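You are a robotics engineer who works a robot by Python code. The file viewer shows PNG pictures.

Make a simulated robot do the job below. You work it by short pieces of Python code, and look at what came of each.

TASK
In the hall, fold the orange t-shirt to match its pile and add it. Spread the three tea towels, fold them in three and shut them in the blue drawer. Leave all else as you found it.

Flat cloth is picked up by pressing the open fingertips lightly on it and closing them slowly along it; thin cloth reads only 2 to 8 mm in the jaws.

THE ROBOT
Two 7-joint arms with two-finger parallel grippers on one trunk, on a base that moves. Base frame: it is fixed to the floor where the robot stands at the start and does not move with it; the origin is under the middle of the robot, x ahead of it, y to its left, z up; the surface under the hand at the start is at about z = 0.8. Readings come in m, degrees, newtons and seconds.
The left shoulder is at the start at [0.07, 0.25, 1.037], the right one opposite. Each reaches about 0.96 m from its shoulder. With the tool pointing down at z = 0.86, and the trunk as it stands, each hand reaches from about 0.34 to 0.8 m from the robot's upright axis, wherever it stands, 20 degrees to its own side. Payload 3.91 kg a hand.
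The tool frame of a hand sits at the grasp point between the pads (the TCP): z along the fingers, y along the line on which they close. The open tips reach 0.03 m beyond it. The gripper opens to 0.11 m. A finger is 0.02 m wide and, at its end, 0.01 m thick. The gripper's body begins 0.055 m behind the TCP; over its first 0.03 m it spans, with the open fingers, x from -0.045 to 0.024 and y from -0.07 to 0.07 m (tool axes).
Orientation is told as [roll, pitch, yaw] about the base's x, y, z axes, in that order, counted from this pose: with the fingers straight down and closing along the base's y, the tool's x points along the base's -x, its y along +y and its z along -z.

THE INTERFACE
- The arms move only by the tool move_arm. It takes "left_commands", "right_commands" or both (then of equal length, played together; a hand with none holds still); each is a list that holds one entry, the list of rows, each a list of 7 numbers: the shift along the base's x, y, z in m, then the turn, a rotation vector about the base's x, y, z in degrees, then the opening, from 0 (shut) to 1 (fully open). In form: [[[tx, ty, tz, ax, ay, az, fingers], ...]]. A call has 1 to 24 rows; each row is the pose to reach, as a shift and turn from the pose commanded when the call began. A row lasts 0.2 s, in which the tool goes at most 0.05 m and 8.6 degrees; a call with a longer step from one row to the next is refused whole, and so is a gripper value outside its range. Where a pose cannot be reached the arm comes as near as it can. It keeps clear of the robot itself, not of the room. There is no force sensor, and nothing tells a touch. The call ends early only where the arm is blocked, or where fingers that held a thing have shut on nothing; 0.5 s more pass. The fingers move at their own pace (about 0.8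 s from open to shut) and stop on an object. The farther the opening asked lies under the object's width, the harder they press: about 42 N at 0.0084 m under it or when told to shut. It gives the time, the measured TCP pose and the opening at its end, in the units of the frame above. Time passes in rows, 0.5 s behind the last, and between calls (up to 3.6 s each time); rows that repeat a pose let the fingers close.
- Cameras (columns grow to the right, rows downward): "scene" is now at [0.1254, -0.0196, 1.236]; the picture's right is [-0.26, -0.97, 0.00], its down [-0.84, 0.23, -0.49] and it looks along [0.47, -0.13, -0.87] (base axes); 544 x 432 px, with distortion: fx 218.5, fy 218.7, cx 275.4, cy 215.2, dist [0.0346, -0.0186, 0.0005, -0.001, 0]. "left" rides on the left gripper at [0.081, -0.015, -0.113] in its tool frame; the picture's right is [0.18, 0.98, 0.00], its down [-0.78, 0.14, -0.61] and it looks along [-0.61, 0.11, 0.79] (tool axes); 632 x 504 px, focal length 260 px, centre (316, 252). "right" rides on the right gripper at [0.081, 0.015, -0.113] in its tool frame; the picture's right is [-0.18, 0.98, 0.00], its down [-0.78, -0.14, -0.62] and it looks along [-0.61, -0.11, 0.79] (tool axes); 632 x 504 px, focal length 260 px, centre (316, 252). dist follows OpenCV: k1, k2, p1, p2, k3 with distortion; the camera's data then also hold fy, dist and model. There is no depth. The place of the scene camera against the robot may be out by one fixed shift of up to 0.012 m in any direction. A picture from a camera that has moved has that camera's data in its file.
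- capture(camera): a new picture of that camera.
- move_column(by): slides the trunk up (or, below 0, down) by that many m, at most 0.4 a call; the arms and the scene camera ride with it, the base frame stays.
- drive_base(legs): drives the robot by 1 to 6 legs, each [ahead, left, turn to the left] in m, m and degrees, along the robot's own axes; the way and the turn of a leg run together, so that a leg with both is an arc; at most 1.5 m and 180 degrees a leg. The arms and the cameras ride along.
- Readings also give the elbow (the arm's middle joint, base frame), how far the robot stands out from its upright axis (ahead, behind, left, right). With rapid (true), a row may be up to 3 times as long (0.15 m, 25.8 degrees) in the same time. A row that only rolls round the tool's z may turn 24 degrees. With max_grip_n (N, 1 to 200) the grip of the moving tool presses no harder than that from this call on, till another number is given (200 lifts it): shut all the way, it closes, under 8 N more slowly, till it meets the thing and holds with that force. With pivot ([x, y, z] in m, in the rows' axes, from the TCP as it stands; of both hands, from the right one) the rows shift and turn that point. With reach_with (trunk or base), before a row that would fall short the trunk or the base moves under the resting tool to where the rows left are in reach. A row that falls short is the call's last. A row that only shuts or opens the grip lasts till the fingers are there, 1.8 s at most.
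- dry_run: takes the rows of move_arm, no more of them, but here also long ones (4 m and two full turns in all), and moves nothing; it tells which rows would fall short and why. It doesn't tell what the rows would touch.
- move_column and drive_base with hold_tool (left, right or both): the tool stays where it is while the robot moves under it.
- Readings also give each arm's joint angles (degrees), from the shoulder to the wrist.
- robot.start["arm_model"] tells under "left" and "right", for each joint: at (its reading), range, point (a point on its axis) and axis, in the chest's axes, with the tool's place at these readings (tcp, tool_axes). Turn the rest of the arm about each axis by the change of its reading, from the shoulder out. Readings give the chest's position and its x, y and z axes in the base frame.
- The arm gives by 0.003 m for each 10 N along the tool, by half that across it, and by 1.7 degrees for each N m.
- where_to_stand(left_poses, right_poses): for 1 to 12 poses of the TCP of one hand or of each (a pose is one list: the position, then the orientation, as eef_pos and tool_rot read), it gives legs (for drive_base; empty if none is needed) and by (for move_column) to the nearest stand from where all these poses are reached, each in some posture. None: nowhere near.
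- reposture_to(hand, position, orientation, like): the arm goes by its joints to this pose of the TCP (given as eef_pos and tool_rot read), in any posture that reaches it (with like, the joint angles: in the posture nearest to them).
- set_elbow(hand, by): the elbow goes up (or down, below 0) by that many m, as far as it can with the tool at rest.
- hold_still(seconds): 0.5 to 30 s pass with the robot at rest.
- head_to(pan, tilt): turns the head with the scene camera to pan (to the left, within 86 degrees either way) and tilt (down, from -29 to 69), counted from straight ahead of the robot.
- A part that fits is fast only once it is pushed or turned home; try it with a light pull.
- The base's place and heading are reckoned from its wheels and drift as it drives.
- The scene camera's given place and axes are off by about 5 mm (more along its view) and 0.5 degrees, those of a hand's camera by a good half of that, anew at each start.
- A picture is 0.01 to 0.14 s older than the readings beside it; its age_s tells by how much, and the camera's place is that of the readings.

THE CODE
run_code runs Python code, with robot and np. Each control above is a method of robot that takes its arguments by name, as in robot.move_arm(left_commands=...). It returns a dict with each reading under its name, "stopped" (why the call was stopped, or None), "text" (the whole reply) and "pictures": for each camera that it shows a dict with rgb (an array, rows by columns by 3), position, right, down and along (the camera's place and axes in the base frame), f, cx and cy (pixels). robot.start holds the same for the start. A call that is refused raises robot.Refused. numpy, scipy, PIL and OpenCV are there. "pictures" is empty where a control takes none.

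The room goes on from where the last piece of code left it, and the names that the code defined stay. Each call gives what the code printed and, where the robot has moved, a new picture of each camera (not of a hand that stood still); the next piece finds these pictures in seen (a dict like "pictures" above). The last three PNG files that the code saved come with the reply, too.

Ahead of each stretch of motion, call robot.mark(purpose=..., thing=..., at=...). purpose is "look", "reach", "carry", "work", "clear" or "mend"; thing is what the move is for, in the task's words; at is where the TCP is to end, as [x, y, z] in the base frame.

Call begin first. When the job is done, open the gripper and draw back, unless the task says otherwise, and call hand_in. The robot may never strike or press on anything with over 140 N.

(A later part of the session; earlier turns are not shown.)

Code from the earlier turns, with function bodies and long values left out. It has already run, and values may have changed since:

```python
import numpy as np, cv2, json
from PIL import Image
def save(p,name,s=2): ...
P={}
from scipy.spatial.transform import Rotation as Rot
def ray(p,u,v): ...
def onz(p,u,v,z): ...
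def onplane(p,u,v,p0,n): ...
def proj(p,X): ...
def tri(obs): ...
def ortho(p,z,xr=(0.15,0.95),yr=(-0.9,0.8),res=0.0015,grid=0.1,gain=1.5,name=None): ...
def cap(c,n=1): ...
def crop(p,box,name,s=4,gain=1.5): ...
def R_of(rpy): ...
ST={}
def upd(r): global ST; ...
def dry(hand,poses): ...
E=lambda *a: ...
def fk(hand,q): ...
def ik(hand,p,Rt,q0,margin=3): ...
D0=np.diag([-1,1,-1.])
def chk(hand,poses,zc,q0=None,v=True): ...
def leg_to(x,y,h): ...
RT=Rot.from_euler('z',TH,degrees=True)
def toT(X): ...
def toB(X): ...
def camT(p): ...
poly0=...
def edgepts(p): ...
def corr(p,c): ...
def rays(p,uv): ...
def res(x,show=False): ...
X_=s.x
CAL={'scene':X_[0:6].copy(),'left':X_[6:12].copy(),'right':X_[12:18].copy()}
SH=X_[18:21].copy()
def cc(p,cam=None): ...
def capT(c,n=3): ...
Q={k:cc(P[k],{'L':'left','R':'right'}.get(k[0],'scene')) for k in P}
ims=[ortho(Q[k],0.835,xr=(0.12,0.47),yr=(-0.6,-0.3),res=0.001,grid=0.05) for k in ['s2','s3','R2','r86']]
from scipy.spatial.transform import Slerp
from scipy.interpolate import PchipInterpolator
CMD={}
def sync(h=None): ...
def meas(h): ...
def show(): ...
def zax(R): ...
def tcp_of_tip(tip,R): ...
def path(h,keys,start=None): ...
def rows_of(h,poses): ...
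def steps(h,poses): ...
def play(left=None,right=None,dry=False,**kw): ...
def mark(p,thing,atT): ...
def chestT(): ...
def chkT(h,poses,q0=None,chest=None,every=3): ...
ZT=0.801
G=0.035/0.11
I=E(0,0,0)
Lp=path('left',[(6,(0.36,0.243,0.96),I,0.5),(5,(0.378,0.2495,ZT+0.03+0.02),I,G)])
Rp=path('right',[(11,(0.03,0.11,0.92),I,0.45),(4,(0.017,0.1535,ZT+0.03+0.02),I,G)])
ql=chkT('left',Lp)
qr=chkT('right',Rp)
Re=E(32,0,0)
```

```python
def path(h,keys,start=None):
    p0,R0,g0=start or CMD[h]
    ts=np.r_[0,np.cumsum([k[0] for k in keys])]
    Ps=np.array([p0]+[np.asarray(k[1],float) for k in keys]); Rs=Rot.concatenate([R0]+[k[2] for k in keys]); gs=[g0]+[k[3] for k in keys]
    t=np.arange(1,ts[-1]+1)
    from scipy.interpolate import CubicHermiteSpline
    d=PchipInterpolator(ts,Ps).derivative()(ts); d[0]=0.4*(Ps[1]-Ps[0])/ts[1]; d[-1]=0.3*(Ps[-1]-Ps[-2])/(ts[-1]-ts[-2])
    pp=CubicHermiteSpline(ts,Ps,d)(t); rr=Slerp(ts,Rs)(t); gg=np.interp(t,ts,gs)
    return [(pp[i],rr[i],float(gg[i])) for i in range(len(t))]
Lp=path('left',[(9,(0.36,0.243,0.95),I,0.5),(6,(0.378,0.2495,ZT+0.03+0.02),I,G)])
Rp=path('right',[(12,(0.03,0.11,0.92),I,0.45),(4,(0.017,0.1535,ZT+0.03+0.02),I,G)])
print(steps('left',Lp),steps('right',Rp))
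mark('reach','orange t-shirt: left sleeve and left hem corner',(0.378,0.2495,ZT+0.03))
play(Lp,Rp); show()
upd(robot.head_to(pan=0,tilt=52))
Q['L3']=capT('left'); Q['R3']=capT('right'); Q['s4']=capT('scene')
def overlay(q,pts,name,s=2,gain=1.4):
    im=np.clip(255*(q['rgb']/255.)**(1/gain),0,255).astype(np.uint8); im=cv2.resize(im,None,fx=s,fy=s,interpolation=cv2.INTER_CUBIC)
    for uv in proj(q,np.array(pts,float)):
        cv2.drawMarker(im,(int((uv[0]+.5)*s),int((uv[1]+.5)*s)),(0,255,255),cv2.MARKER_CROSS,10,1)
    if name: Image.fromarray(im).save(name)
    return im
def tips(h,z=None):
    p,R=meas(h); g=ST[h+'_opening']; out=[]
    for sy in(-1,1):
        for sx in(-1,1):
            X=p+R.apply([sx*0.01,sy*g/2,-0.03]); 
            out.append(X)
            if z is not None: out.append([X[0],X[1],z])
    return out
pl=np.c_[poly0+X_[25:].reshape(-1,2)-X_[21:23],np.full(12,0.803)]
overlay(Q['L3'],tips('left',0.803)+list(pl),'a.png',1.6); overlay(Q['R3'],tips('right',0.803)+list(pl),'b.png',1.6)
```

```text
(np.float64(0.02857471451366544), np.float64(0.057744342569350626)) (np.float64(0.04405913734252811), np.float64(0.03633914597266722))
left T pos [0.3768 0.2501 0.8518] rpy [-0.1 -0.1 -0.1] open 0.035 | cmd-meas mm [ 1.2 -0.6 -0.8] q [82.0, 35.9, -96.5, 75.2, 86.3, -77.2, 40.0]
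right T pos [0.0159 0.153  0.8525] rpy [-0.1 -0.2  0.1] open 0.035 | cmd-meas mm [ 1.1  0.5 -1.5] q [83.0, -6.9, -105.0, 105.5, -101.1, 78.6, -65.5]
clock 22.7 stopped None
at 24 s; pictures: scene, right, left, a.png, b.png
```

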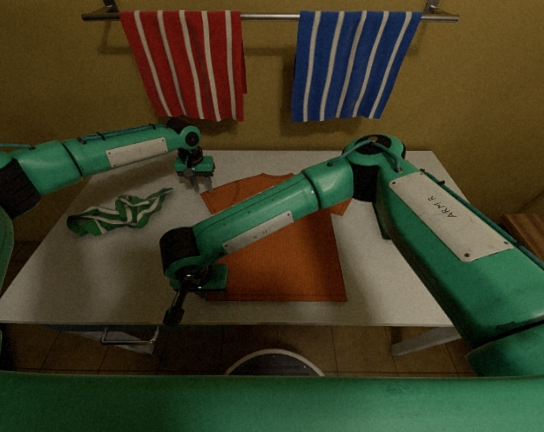

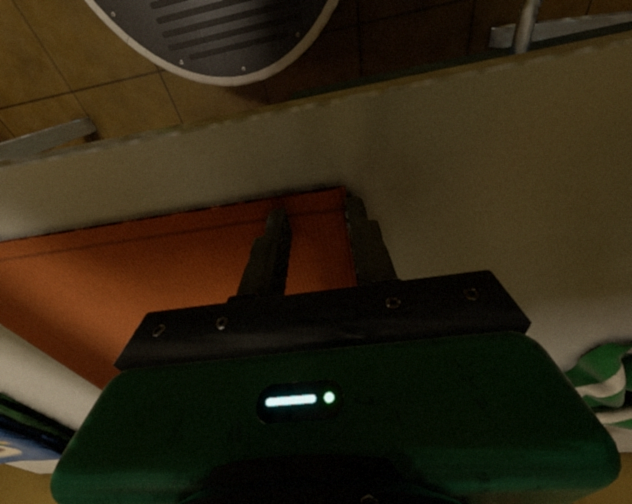

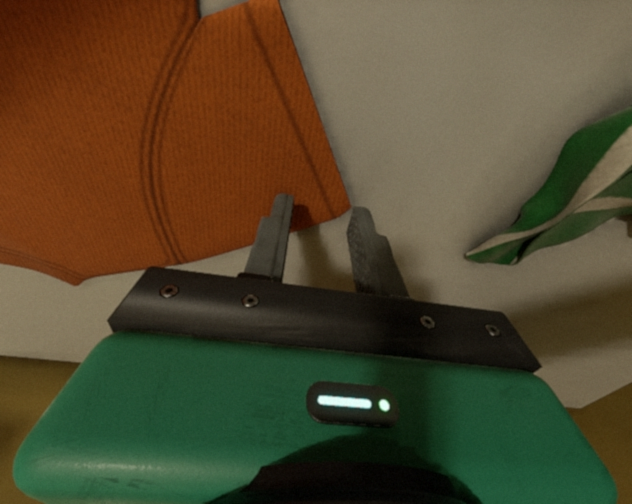

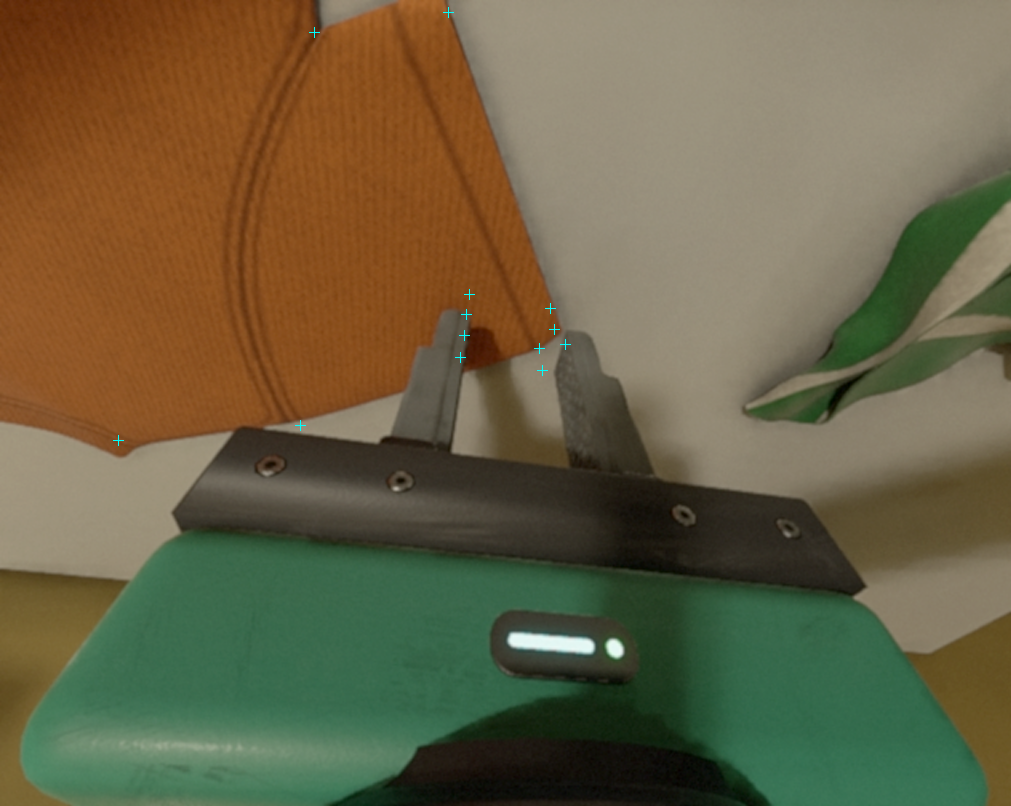

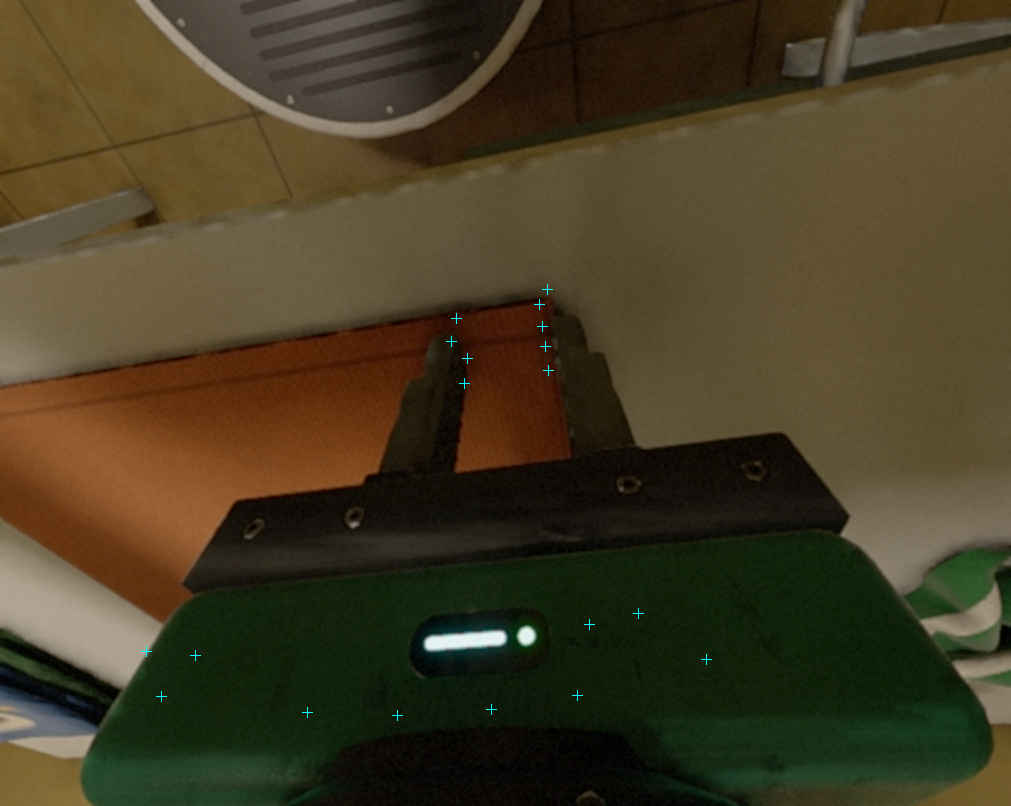

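```python
Lp=path('left',[(4,(0.372,0.2435,0.829),I,G)]); Rp=path('right',[(4,(0.018,0.1495,0.829),I,G)])
play(Lp,Rp); show()
```

```text
left T pos [0.3705 0.2439 0.8297] rpy [-0.1 -0.1 -0.1] open 0.035 | cmd-meas mm [ 1.5 -0.4 -0.7] q [80.0, 35.3, -96.8, 75.3, 85.0, -75.6, 40.9]
right T pos [0.0164 0.1507 0.835 ] rpy [-0.1 -0.2  0.1] open 0.0348 | cmd-meas mm [ 1.6 -1.2 -6. ] q [81.6, -6.7, -106.7, 104.8, -102.7, 77.4, -65.8]
clock 25.1 stopped None
at 25 s; pictures: scene, right, left
```

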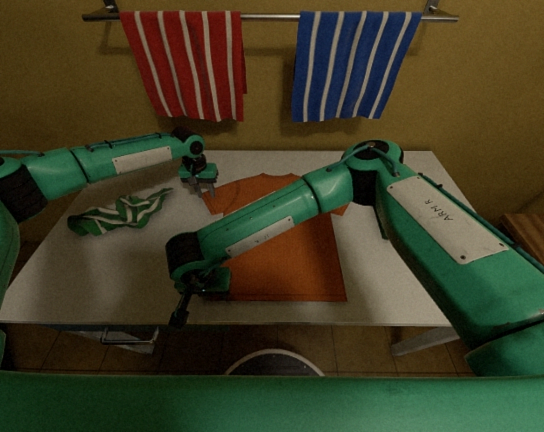

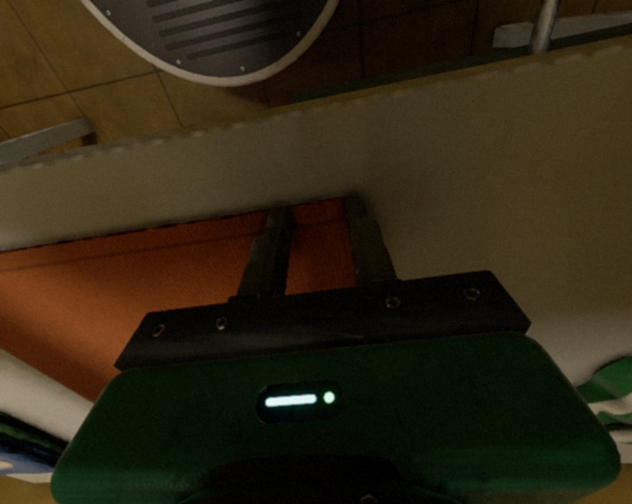

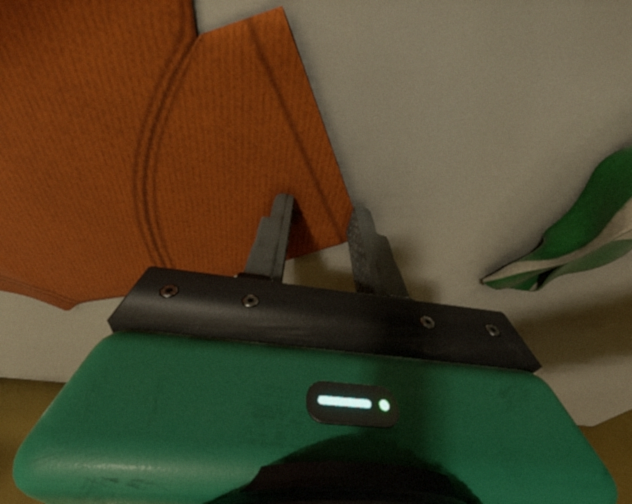

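```python
Lp=path('left',[(1,(0.372,0.2405,0.829),I,G),(1,(0.372,0.2405,0.825),I,G)]); Rp=path('right',[(2,(0.018,0.1495,0.831),I,G)])
play(Lp,Rp); show()
```

```text
left T pos [0.3705 0.2403 0.8277] rpy [-0.1 -0.1 -0.1] open 0.035 | cmd-meas mm [ 1.5  0.2 -2.7] q [79.8, 35.0, -96.7, 75.2, 84.8, -75.5, 41.2]
right T pos [0.0164 0.1506 0.8351] rpy [-0.1 -0.2  0.1] open 0.0349 | cmd-meas mm [ 1.6 -1.1 -4.1] q [81.6, -6.7, -106.6, 104.8, -102.6, 77.4, -65.8]
clock 25.9 stopped None
at 26 s; pictures: scene, left
```

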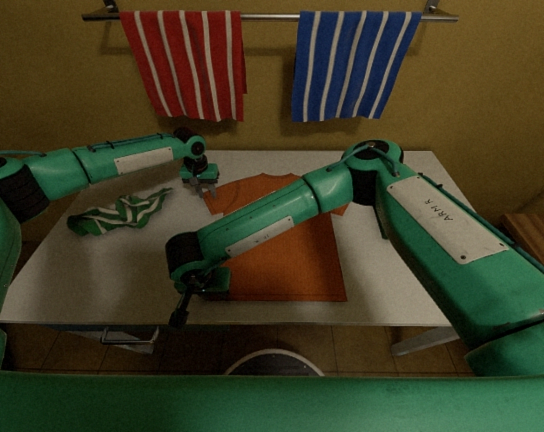

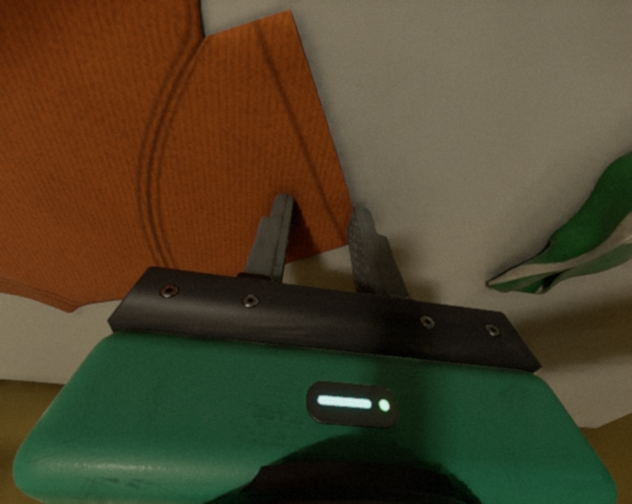

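```python
def closing(h,shift,n=7,hold=2):
    p,R,g=CMD[h]; out=[(p+np.asarray(shift)*(i+1)/n,R,g*(1-(i+1)/n)) for i in range(n)]
    return out+[out[-1]]*hold
play(closing('left',(0,-0.013,0),hold=1),closing('right',(0,-0.013,0),hold=1)); show()
```

```text
left T pos [0.371  0.2274 0.8277] rpy [-0.2  0.   0.1] open 0.0034 | cmd-meas mm [ 1.   0.1 -2.7] q [79.6, 33.8, -96.5, 75.0, 84.6, -75.7, 42.4]
right T pos [0.0159 0.138  0.8353] rpy [-0.1  0.   0.2] open 0.0053 | cmd-meas mm [ 2.1 -1.5 -4.3] q [81.9, -5.0, -106.9, 106.8, -102.9, 77.1, -65.7]
clock 27.5 stopped None
at 28 s; pictures: scene, right, left
```

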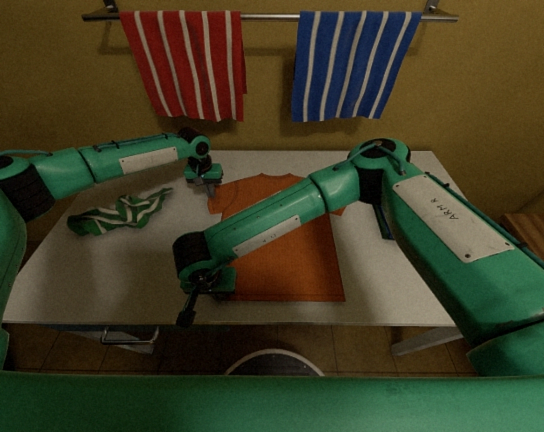

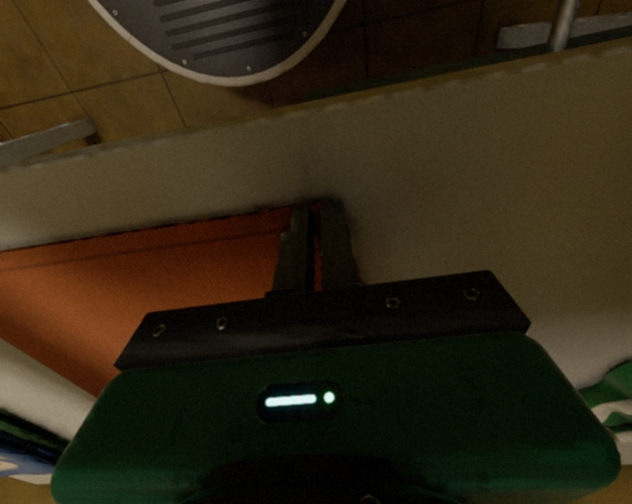

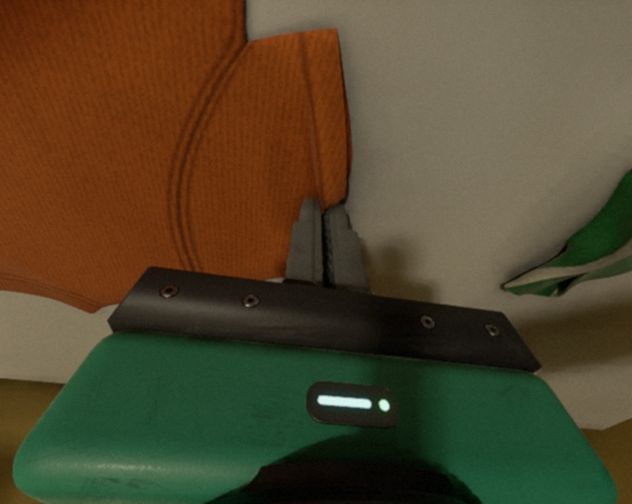

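```python
def arc(h,end_tip,Rend,n=16,k=0.8,hmin=0.0,rot_pow=1.3):
    p,R,g=CMD[h]; t0=p+0.03*zax(R); t1=np.asarray(end_tip,float); r=np.linalg.norm((t1-t0)[:2])/2
    sl=Slerp([0,1],Rot.concatenate([R,Rend])); out=[]
    for i in range(1,n+1):
        a=i/n; th=np.pi*(0.6*a+0.4*(3*a*a-2*a**3)); f=(1-np.cos(th))/2*0.75+0.25*th/np.pi
        tip=t0+(t1-t0)*f; tip[2]+=max(k*r,hmin)*np.sin(th); Ri=sl(a**rot_pow)
        out.append((tcp_of_tip(tip,Ri),Ri,g))
    return out
La=arc('left',(0.372,-0.032,0.798+0.018),E(28,-8,0),k=0.82); Ra=arc('right',(0.018,0.057,0.805+0.014),E(32,0,0),k=0.85)
chkT('left',La,every=5); chkT('right',Ra,every=5)
r=play(La,Ra,dry=True)
if 'every row' in r['text']:
    mark('work','orange t-shirt: fold the left side in',La[-1][0])
    play(La[:9],Ra[:9]); show()
```

```text
left 0 [0.37 0.22 0.84] err 0.0 0.0 [ 81.  33. -97.  75.  85. -77.  43.] elb [0.09 0.45 1.12]
left 5 [0.37 0.15 0.93] err 0.0 0.0 [ 88.  25. -97.  77.  84. -87.  53.] elb [0.12 0.4  1.16]
left 10 [0.37 0.01 0.92] err 0.0 0.0 [  89.    4. -100.   64.   81.  -93.   61.] elb [0.15 0.26 1.16]
left 15 [ 0.37 -0.05  0.84] err 0.0 0.0 [  82.  -12. -108.   45.   75.  -93.   62.] elb [0.14 0.15 1.12]
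right 0 [0.02 0.13 0.84] err 0.0 0.0 [  82.   -4. -107.  107. -103.   76.  -66.] elb [ 0.15 -0.2   1.11]
right 5 [0.02 0.11 0.87] err 0.0 0.0 [  83.    4. -104.  116. -107.   72.  -65.] elb [ 0.15 -0.26  1.12]
right 10 [0.02 0.06 0.87] err 0.0 0.0 [  81.   17. -104.  126. -116.   63.  -66.] elb [ 0.14 -0.35  1.11]
right 15 [0.02 0.04 0.84] err 0.0 0.0 [  74.   27. -106.  129. -127.   51.  -69.] elb [ 0.1  -0.41  1.07]
left 16 rows, max step [0.029 2.342]
right 16 rows, max step [0.01  2.575]
every row is in reach
left T pos [0.3689 0.0635 0.9411] rpy [13.2 -3.9  0.3] open 0.0034 | cmd-meas mm [ 1.2 -0.1 -0.8] q [91.0, 13.5, -99.0, 72.7, 83.3, -91.3, 60.1]
right T pos [0.0168 0.0803 0.8754] rpy [14.8  0.1  0. ] open 0.0052 | cmd-meas mm [ 1.2  0.2 -1.7] q [82.6, 11.1, -103.7, 123.2, -111.2, 68.1, -64.1]
clock 30.0 stopped None
at 30 s; pictures: scene, right, left
```

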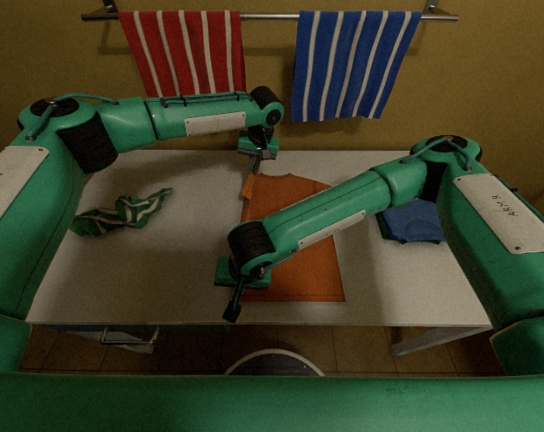

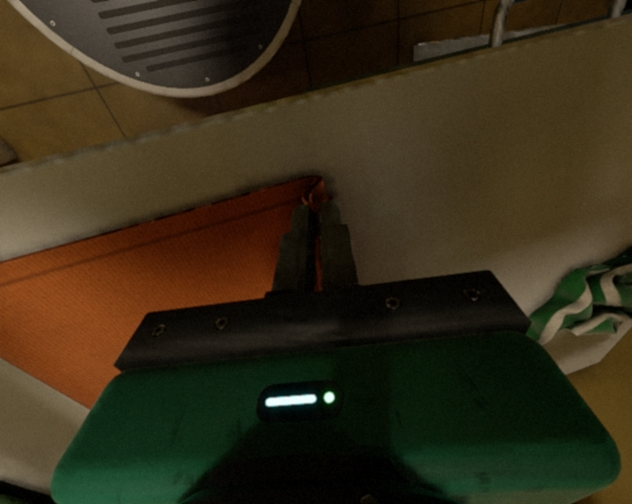

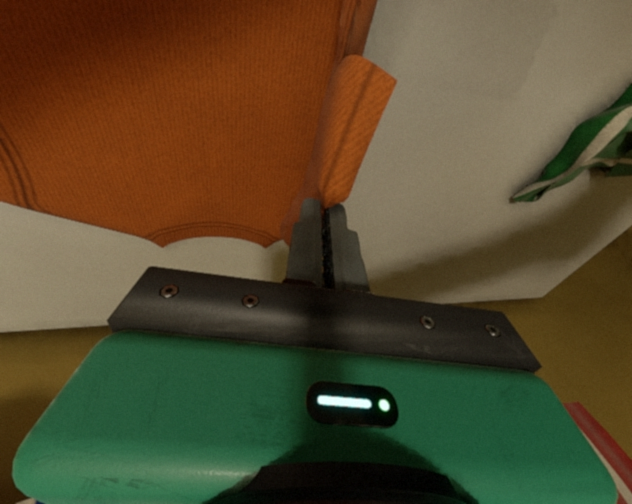

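```python
play(La[9:],Ra[9:]); show()
Q['s5']=capT('scene'); Q['L5']=capT('left'); Q['R5']=capT('right')
ims=[ortho(Q[k],0.806,xr=(-0.08,0.55),yr=(-0.3,0.2),res=0.0012,grid=0.05) for k in ['s5','L5','R5']]
Image.fromarray(np.hstack(ims)).save('a.png')
```

```text
left T pos [ 0.3672 -0.0466  0.8429] rpy [28. -8.  0.] open 0.0032 | cmd-meas mm [ 1.1  0.5 -0.7] q [82.6, -10.5, -108.2, 47.7, 75.3, -93.2, 63.1]
right T pos [0.0162 0.0412 0.8455] rpy [32.1 -0.2  0.1] open 0.005 | cmd-meas mm [ 1.8 -0.1 -1.1] q [73.4, 26.4, -106.0, 129.5, -128.6, 52.0, -68.2]
clock 33.2 stopped None
at 33 s; pictures: scene, right, left, a.png
```

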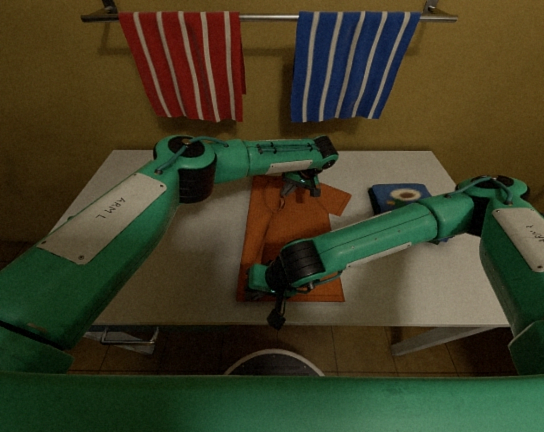

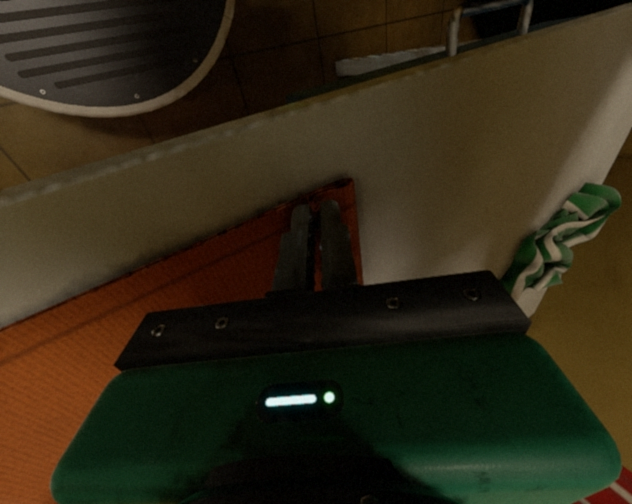

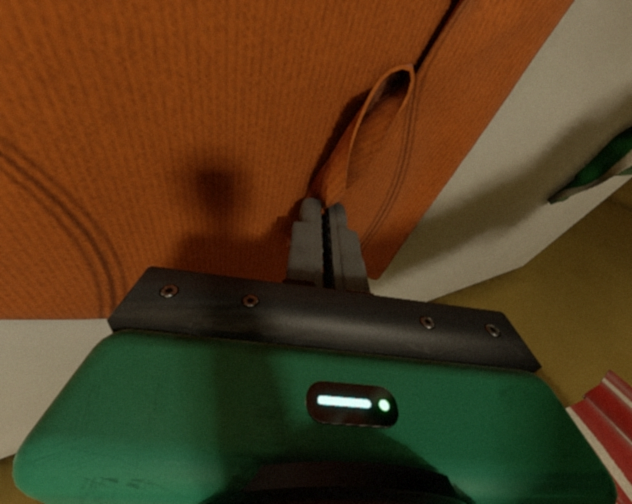

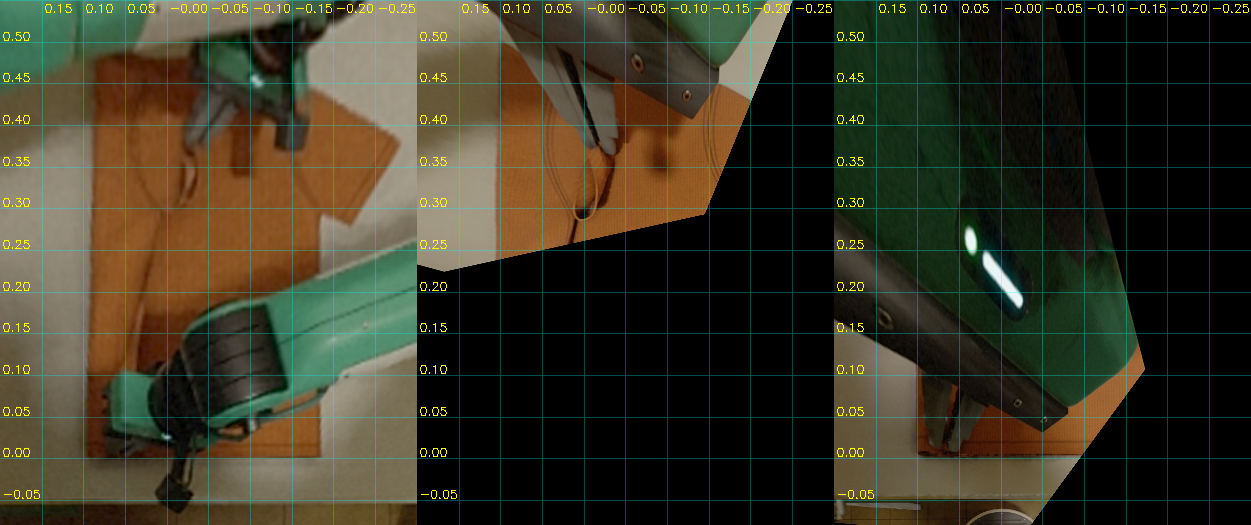

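```python
g=0.03/0.11
def K(n,tip,R,g): return (n,tcp_of_tip(tip,R),R,g)
Lp=path('left',[K(3,(0.372,-0.036,0.798+0.019),E(24,-8,0),g),K(5,(0.372,-0.085,0.798+0.014),E(6,-8,0),g)])
Rp=path('right',[K(3,(0.018,0.053,0.805+0.017),E(26,0,0),g),K(5,(0.018,0.008,0.805+0.012),E(6,0,0),g)])
chkT('left',Lp,every=7)
mark('clear','orange t-shirt',Lp[-1][0])
play(Lp,Rp); show()
```

```text
left 0 [ 0.37 -0.05  0.84] err 0.0 0.0 [  82.  -10. -108.   47.   75.  -92.   62.] elb [0.14 0.16 1.12]
left 7 [ 0.37 -0.09  0.84] err 0.0 0.0 [  81.   -5. -100.   54.   78.  -79.   63.] elb [0.14 0.19 1.11]
left T pos [ 0.3665 -0.0883  0.8426] rpy [ 5.9 -8.   0.2] open 0.0302 | cmd-meas mm [ 1.3  0.2 -1.1] q [81.3, -4.2, -100.0, 56.0, 77.7, -78.9, 63.8]
right T pos [0.0165 0.0058 0.848 ] rpy [6.3 0.2 0. ] open 0.0301 | cmd-meas mm [ 1.5 -1.  -1.2] q [83.3, 17.2, -109.3, 127.1, -110.9, 71.6, -66.1]
clock 35.3 stopped None
at 35 s; pictures: scene, right, left
```

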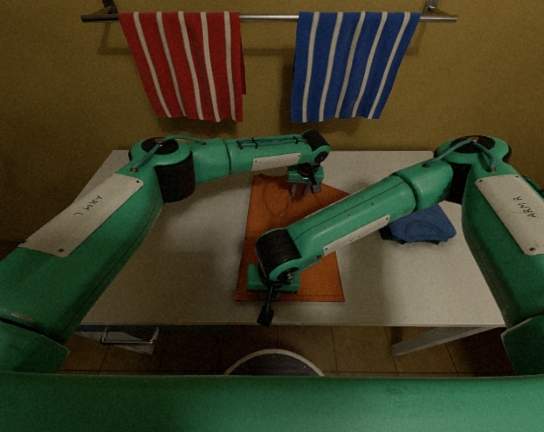

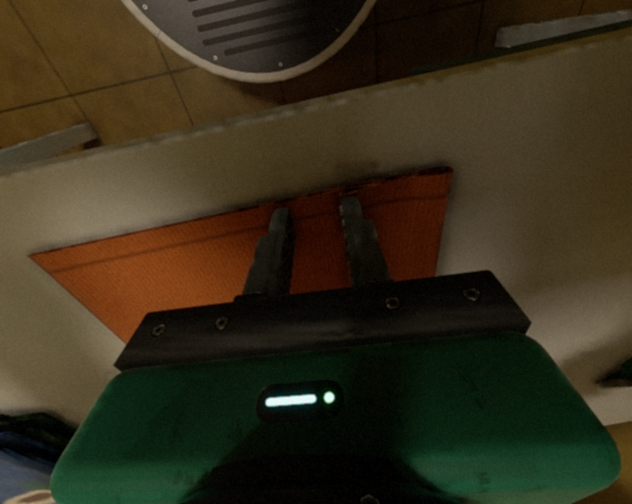

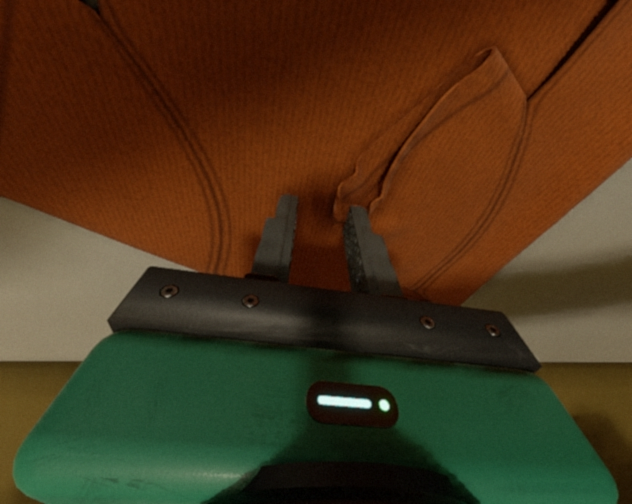

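```python
Lp=path('left',[K(2,(0.372,-0.103,0.812),E(3,-6,0),g),K(6,(0.33,-0.03,0.91),I,G)])
Rp=path('right',[K(2,(0.018,-0.015,0.822),E(3,0,0),g),K(6,(0.06,-0.20,0.91),I,G)])
print(steps('left',Lp),steps('right',Rp))
mark('reach','orange t-shirt: right sleeve and right hem corner',(0.372,-0.245,0.83))
play(Lp,Rp); show()
Q['s6']=capT('scene'); Q['L6']=capT('left'); Q['R6']=capT('right')
ims=[ortho(Q[k],0.805,xr=(-0.08,0.55),yr=(-0.33,0.17),res=0.0012,grid=0.05) for k in ['s6','L6','R6']]
Image.fromarray(np.hstack(ims)).save('a.png')
```

```text
(np.float64(0.03017802631754383), np.float64(1.8027122681826642)) (np.float64(0.04481297086991438), np.float64(1.4999999999999996))
left T pos [ 0.3286 -0.0302  0.941 ] rpy [ 0.1 -0.2  0.1] open 0.0332 | cmd-meas mm [ 1.4  0.2 -1. ] q [87.2, 9.8, -92.4, 74.7, 87.7, -86.3, 64.9]
right T pos [ 0.0588 -0.2003  0.9413] rpy [0.3 0.2 0.2] open 0.0361 | cmd-meas mm [ 1.2  0.3 -1.3] q [99.9, 52.4, -110.0, 138.7, -95.2, 77.3, -94.3]
clock 37.6 stopped None
at 38 s; pictures: scene, right, left, a.png
```

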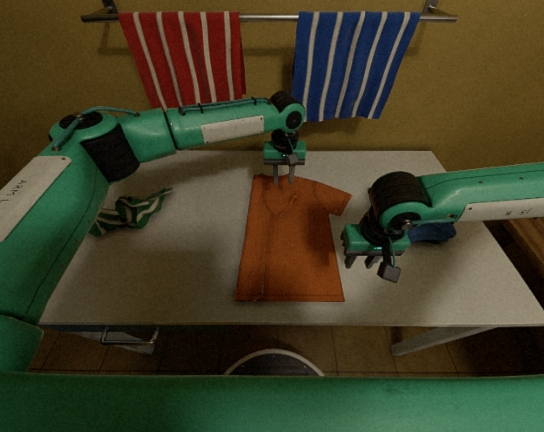

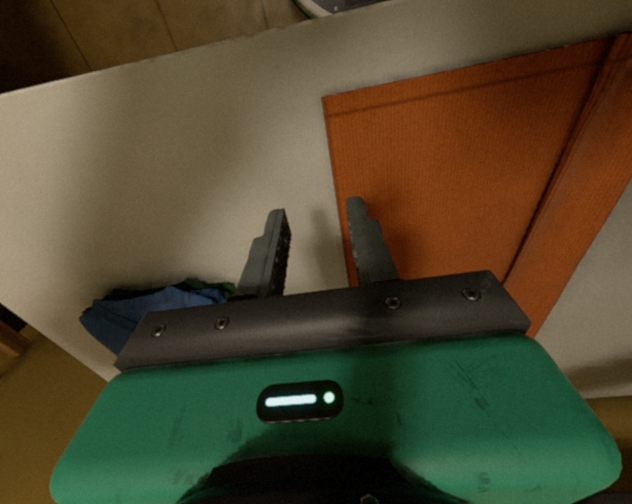

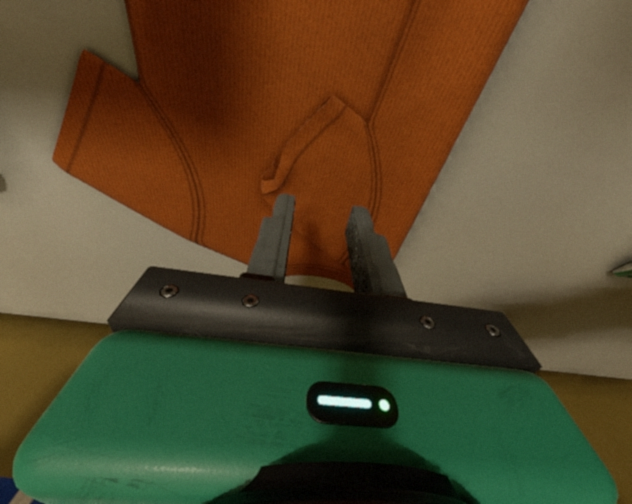

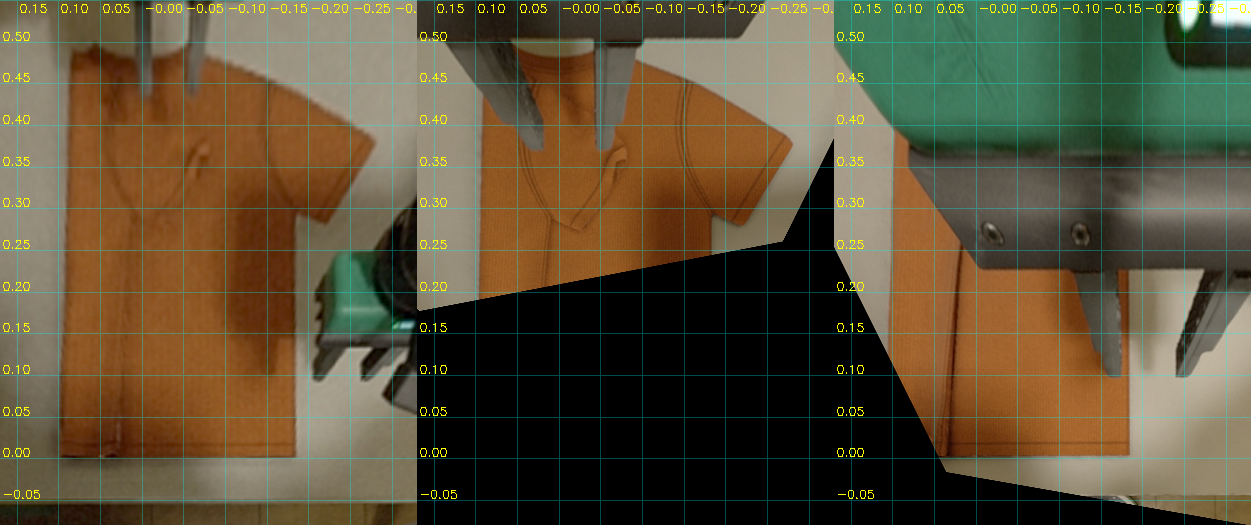

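```python
G=0.033/0.11
Rp=path('right',[(7,(0.27,-0.26,0.93),I,G),(5,(0.368,-0.248,0.865),I,G),(3,(0.371,-0.247,0.829),I,G)])
Lp=path('left',[(7,(0.13,-0.04,0.93),I,G),(5,(0.025,-0.155,0.87),I,G),(3,(0.019,-0.161,0.829),I,G)])
print(steps('left',Lp),steps('right',Rp))
r=play(Lp,Rp,dry=True)
if 'every row' in r['text']:
    play(Lp,Rp); show()
```

```text
(np.float64(0.04307860838536075), np.float64(5.701758510721638e-17)) (np.float64(0.03796323822175438), np.float64(5.679561931184853e-17))
left 15 rows, max step [0.043 0.   ]
right 15 rows, max step [0.038 0.   ]
every row is in reach
left T pos [ 0.0183 -0.1603  0.8299] rpy [0.1 0.  0. ] open 0.0332 | cmd-meas mm [ 0.7 -0.7 -0.9] q [76.2, -6.0, -103.2, 103.4, 73.6, -82.2, 112.0]
right T pos [ 0.3703 -0.2468  0.8356] rpy [ 0.2  0.  -0.1] open 0.033 | cmd-meas mm [ 0.7 -0.2 -6.6] q [87.1, 34.2, -108.4, 75.6, -87.3, 69.9, -138.4]
clock 41.6 stopped None
at 42 s; pictures: scene, right, left
```

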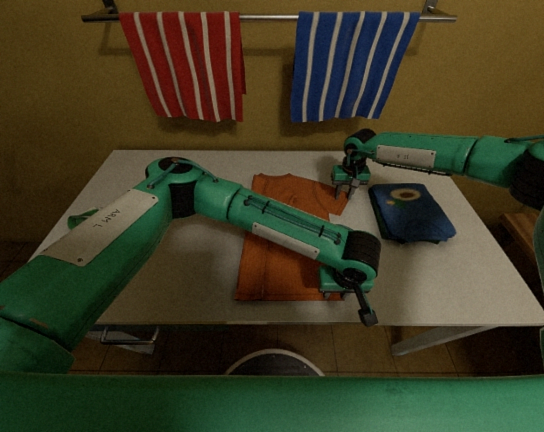

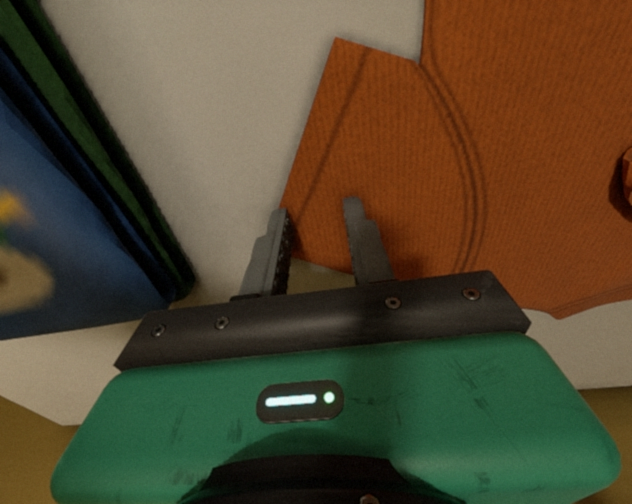

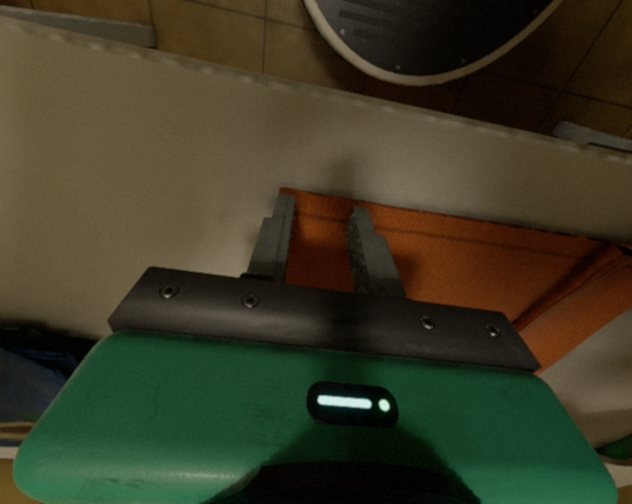

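```python
ZC={'left':0.828,'right':0.8355}
Lp=path('left',[(2,(0.019,-0.162,0.8245),I,G)]); Rp=path('right',[(2,(0.371,-0.247,0.832),I,G)])
play(Lp,Rp); show()
play(closing('left',(0,0.013,0),hold=1),closing('right',(0,0.013,0),hold=1)); show()
Q['s7']=capT('scene'); ortho(Q['s7'],0.835,xr=(0.1,0.5),yr=(-0.62,-0.25),res=0.0006,grid=0.05,name='a.png');
```

```text
left T pos [ 0.0182 -0.1617  0.8285] rpy [ 0.2  0.  -0. ] open 0.0334 | cmd-meas mm [ 0.8 -0.3 -4. ] q [76.0, -6.2, -103.3, 103.1, 73.6, -82.2, 112.0]
right T pos [ 0.3704 -0.2468  0.8358] rpy [ 0.1  0.1 -0.1] open 0.033 | cmd-meas mm [ 0.6 -0.2 -3.8] q [87.2, 34.2, -108.4, 75.7, -87.3, 69.9, -138.4]
clock 42.3 stopped None
left T pos [ 0.0178 -0.1497  0.8286] rpy [-0.1  0.   0. ] open 0.0048 | cmd-meas mm [ 1.2  0.7 -4.1] q [76.1, -4.4, -103.4, 105.3, 72.9, -82.0, 112.3]
right T pos [ 0.3707 -0.2347  0.8356] rpy [ 0.  -0.4 -0. ] open 0.002 | cmd-meas mm [ 0.3  0.7 -3.6] q [87.2, 33.2, -108.3, 76.1, -88.0, 69.7, -136.9]
clock 44.1 stopped None
at 44 s; pictures: scene, right, left, a.png
```

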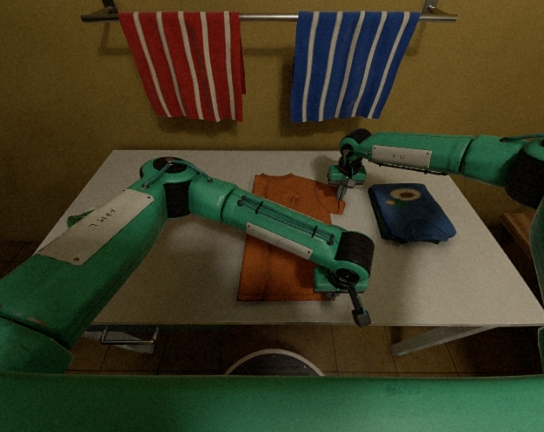

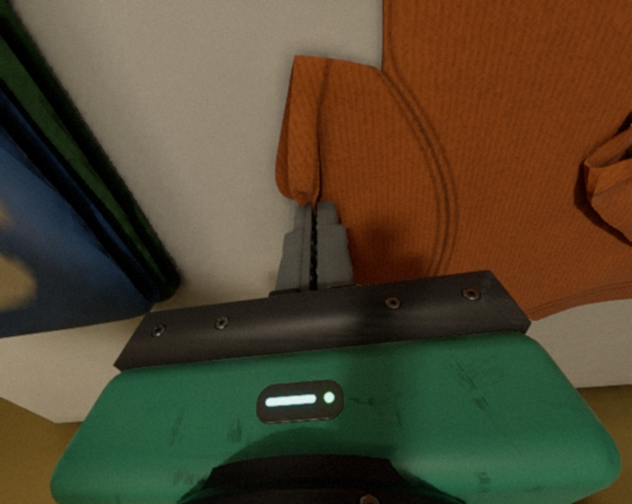

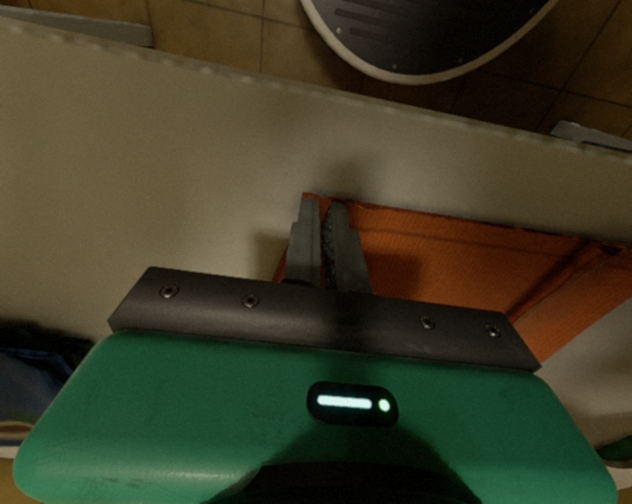

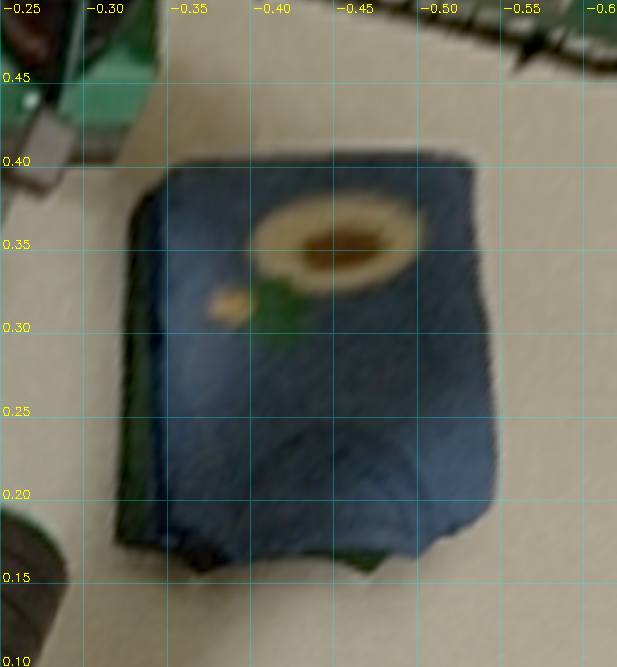

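```python
Ra=arc('right',(0.371,0.013,0.8055+0.02),E(-33,-6,0),k=0.82); La=arc('left',(0.019,-0.063,0.798+0.014),E(-33,0,0),k=0.85)
chkT('left',La,every=15); chkT('right',Ra,every=15)
r=play(La,Ra,dry=True)
if 'every row' in r['text']:
    mark('work','orange t-shirt: fold the right side in',Ra[-1][0])
    play(La,Ra); show()
    Q['s8']=capT('scene'); Q['L8']=capT('left'); Q['R8']=capT('right')
    ims=[ortho(Q[k],0.806,xr=(-0.08,0.55),yr=(-0.25,0.2),res=0.0012,grid=0.05) for k in ['s8','L8','R8']]
    Image.fromarray(np.hstack(ims)).save('a.png')
```

```text
left 0 [ 0.02 -0.15  0.83] err 0.0 0.0 [  76.   -4. -103.  105.   73.  -81.  112.] elb [0.14 0.2  1.08]
left 15 [ 0.02 -0.05  0.84] err 0.0 0.0 [  67.   28. -101.  128.   52.  -54.  106.] elb [0.08 0.42 1.03]
right 0 [ 0.37 -0.23  0.85] err 0.0 0.0 [  88.   32. -108.   75.  -88.   71. -137.] elb [ 0.1  -0.45  1.16]
right 15 [0.37 0.03 0.85] err 0.0 0.0 [  86.  -14. -119.   42.  -94.   93. -120.] elb [ 0.13 -0.14  1.14]
left 16 rows, max step [0.011 2.656]
right 16 rows, max step [0.028 2.698]
every row is in reach
left T pos [ 0.0182 -0.0466  0.8378] rpy [-32.9  -0.1   0.3] open 0.0046 | cmd-meas mm [ 0.8 -0.1 -0.6] q [67.5, 28.0, -101.5, 128.8, 51.0, -54.4, 107.3]
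right T pos [0.3673 0.0289 0.8517] rpy [-32.8  -6.3   0.1] open 0.0019 | cmd-meas mm [ 1.1  0.4 -1.2] q [86.7, -12.9, -118.4, 45.7, -94.7, 93.3, -118.3]
clock 48.4 stopped None
at 49 s; pictures: scene, right, left, a.png
```

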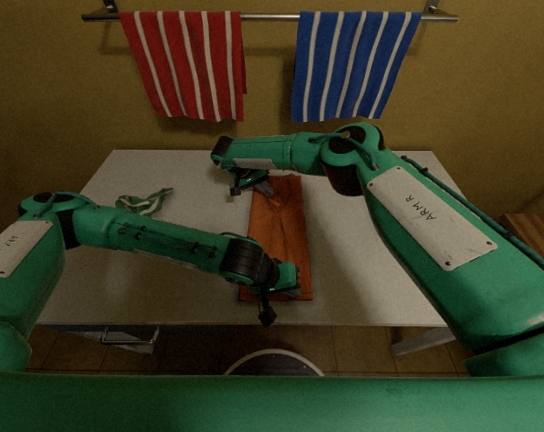

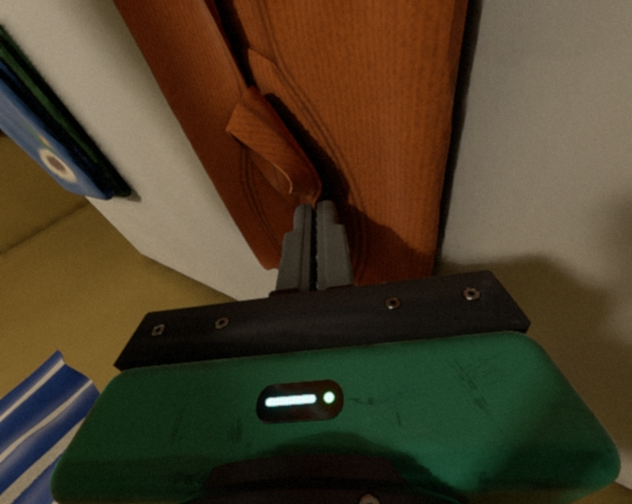

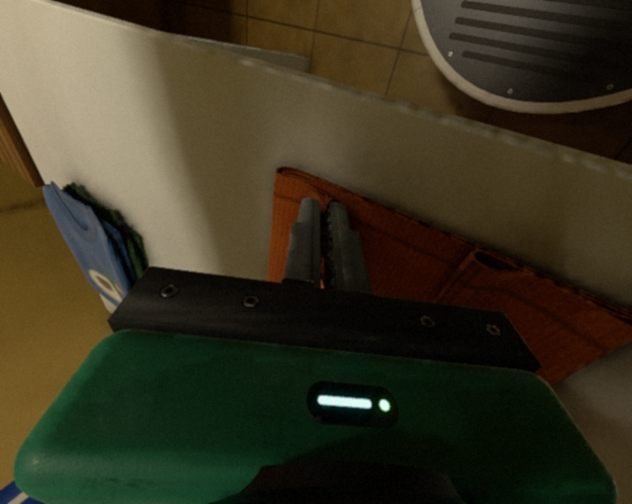

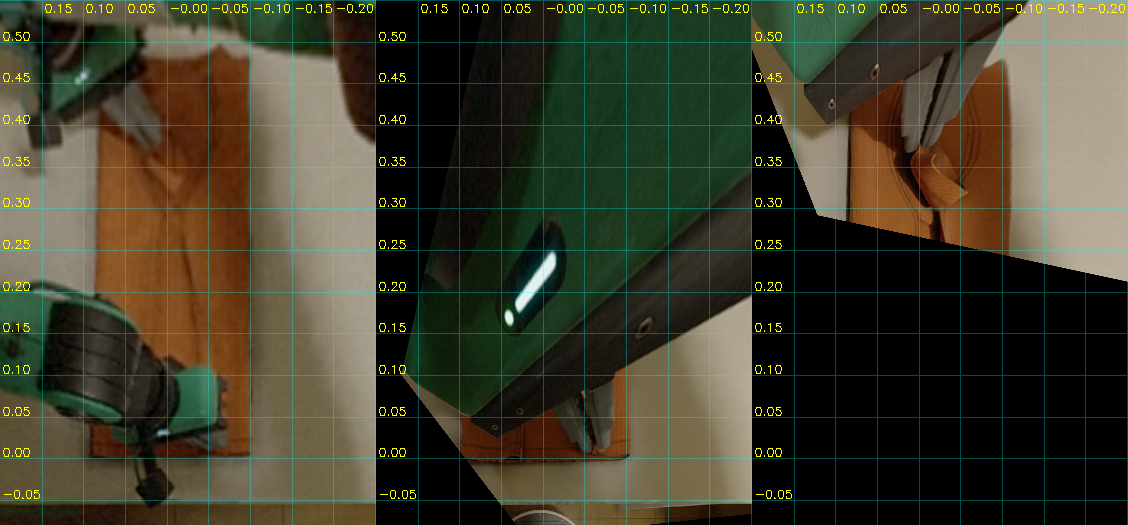

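```python
g=0.033/0.11
Rp=path('right',[K(3,(0.369,0.017,0.8055+0.022),E(-28,-6,0),g),K(6,(0.358,0.075,0.8055+0.015),E(-6,-6,0),g),K(5,(0.37,0.02,0.91),E(0,-4,0),g),K(3,(0.385,-0.09,0.92),E(0,-4,0),g)])
Lp=path('left',[K(3,(0.019,-0.059,0.798+0.017),E(-27,0,0),g),K(6,(0.019,-0.005,0.798+0.011),E(-6,0,0),g),K(5,(0.04,0.09,0.89),I,g),K(3,(0.11,0.16,0.92),I,g)])
print(steps('left',Lp),steps('right',Rp))
r=play(Lp,Rp,dry=True)
if 'every row' in r['text']:
    mark('clear','orange t-shirt',Rp[-1][0])
    play(Lp,Rp); show()
    Q['s9']=capT('scene'); Q['L9']=capT('left'); Q['R9']=capT('right')
    ims=[ortho(Q[k],0.807,xr=(-0.08,0.55),yr=(-0.18,0.17),res=0.0009,grid=0.05) for k in ['s9','L9','R9']]
    Image.fromarray(np.hstack(ims)).save('a.png')
```

```text
(np.float64(0.042535459410531426), np.float64(3.5000000000000053)) (np.float64(0.04694197044861602), np.float64(3.6666666666666683))
left 17 rows, max step [0.043 3.5  ]
right 17 rows, max step [0.047 3.667]
every row is in reach
left T pos [0.1096 0.1603 0.9509] rpy [-0.1  0.1  0.1] open 0.0325 | cmd-meas mm [ 0.4 -0.3 -0.9] q [93.0, 46.1, -99.4, 129.4, 86.8, -83.0, 83.3]
right T pos [ 0.381  -0.0902  0.9506] rpy [ 0.1 -4.3  0.1] open 0.0329 | cmd-meas mm [ 1.9  0.2 -0.7] q [95.3, 20.7, -103.9, 76.0, -85.9, 76.8, -125.1]
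clock 52.6 stopped None
at 53 s; pictures: scene, right, left, a.png
```

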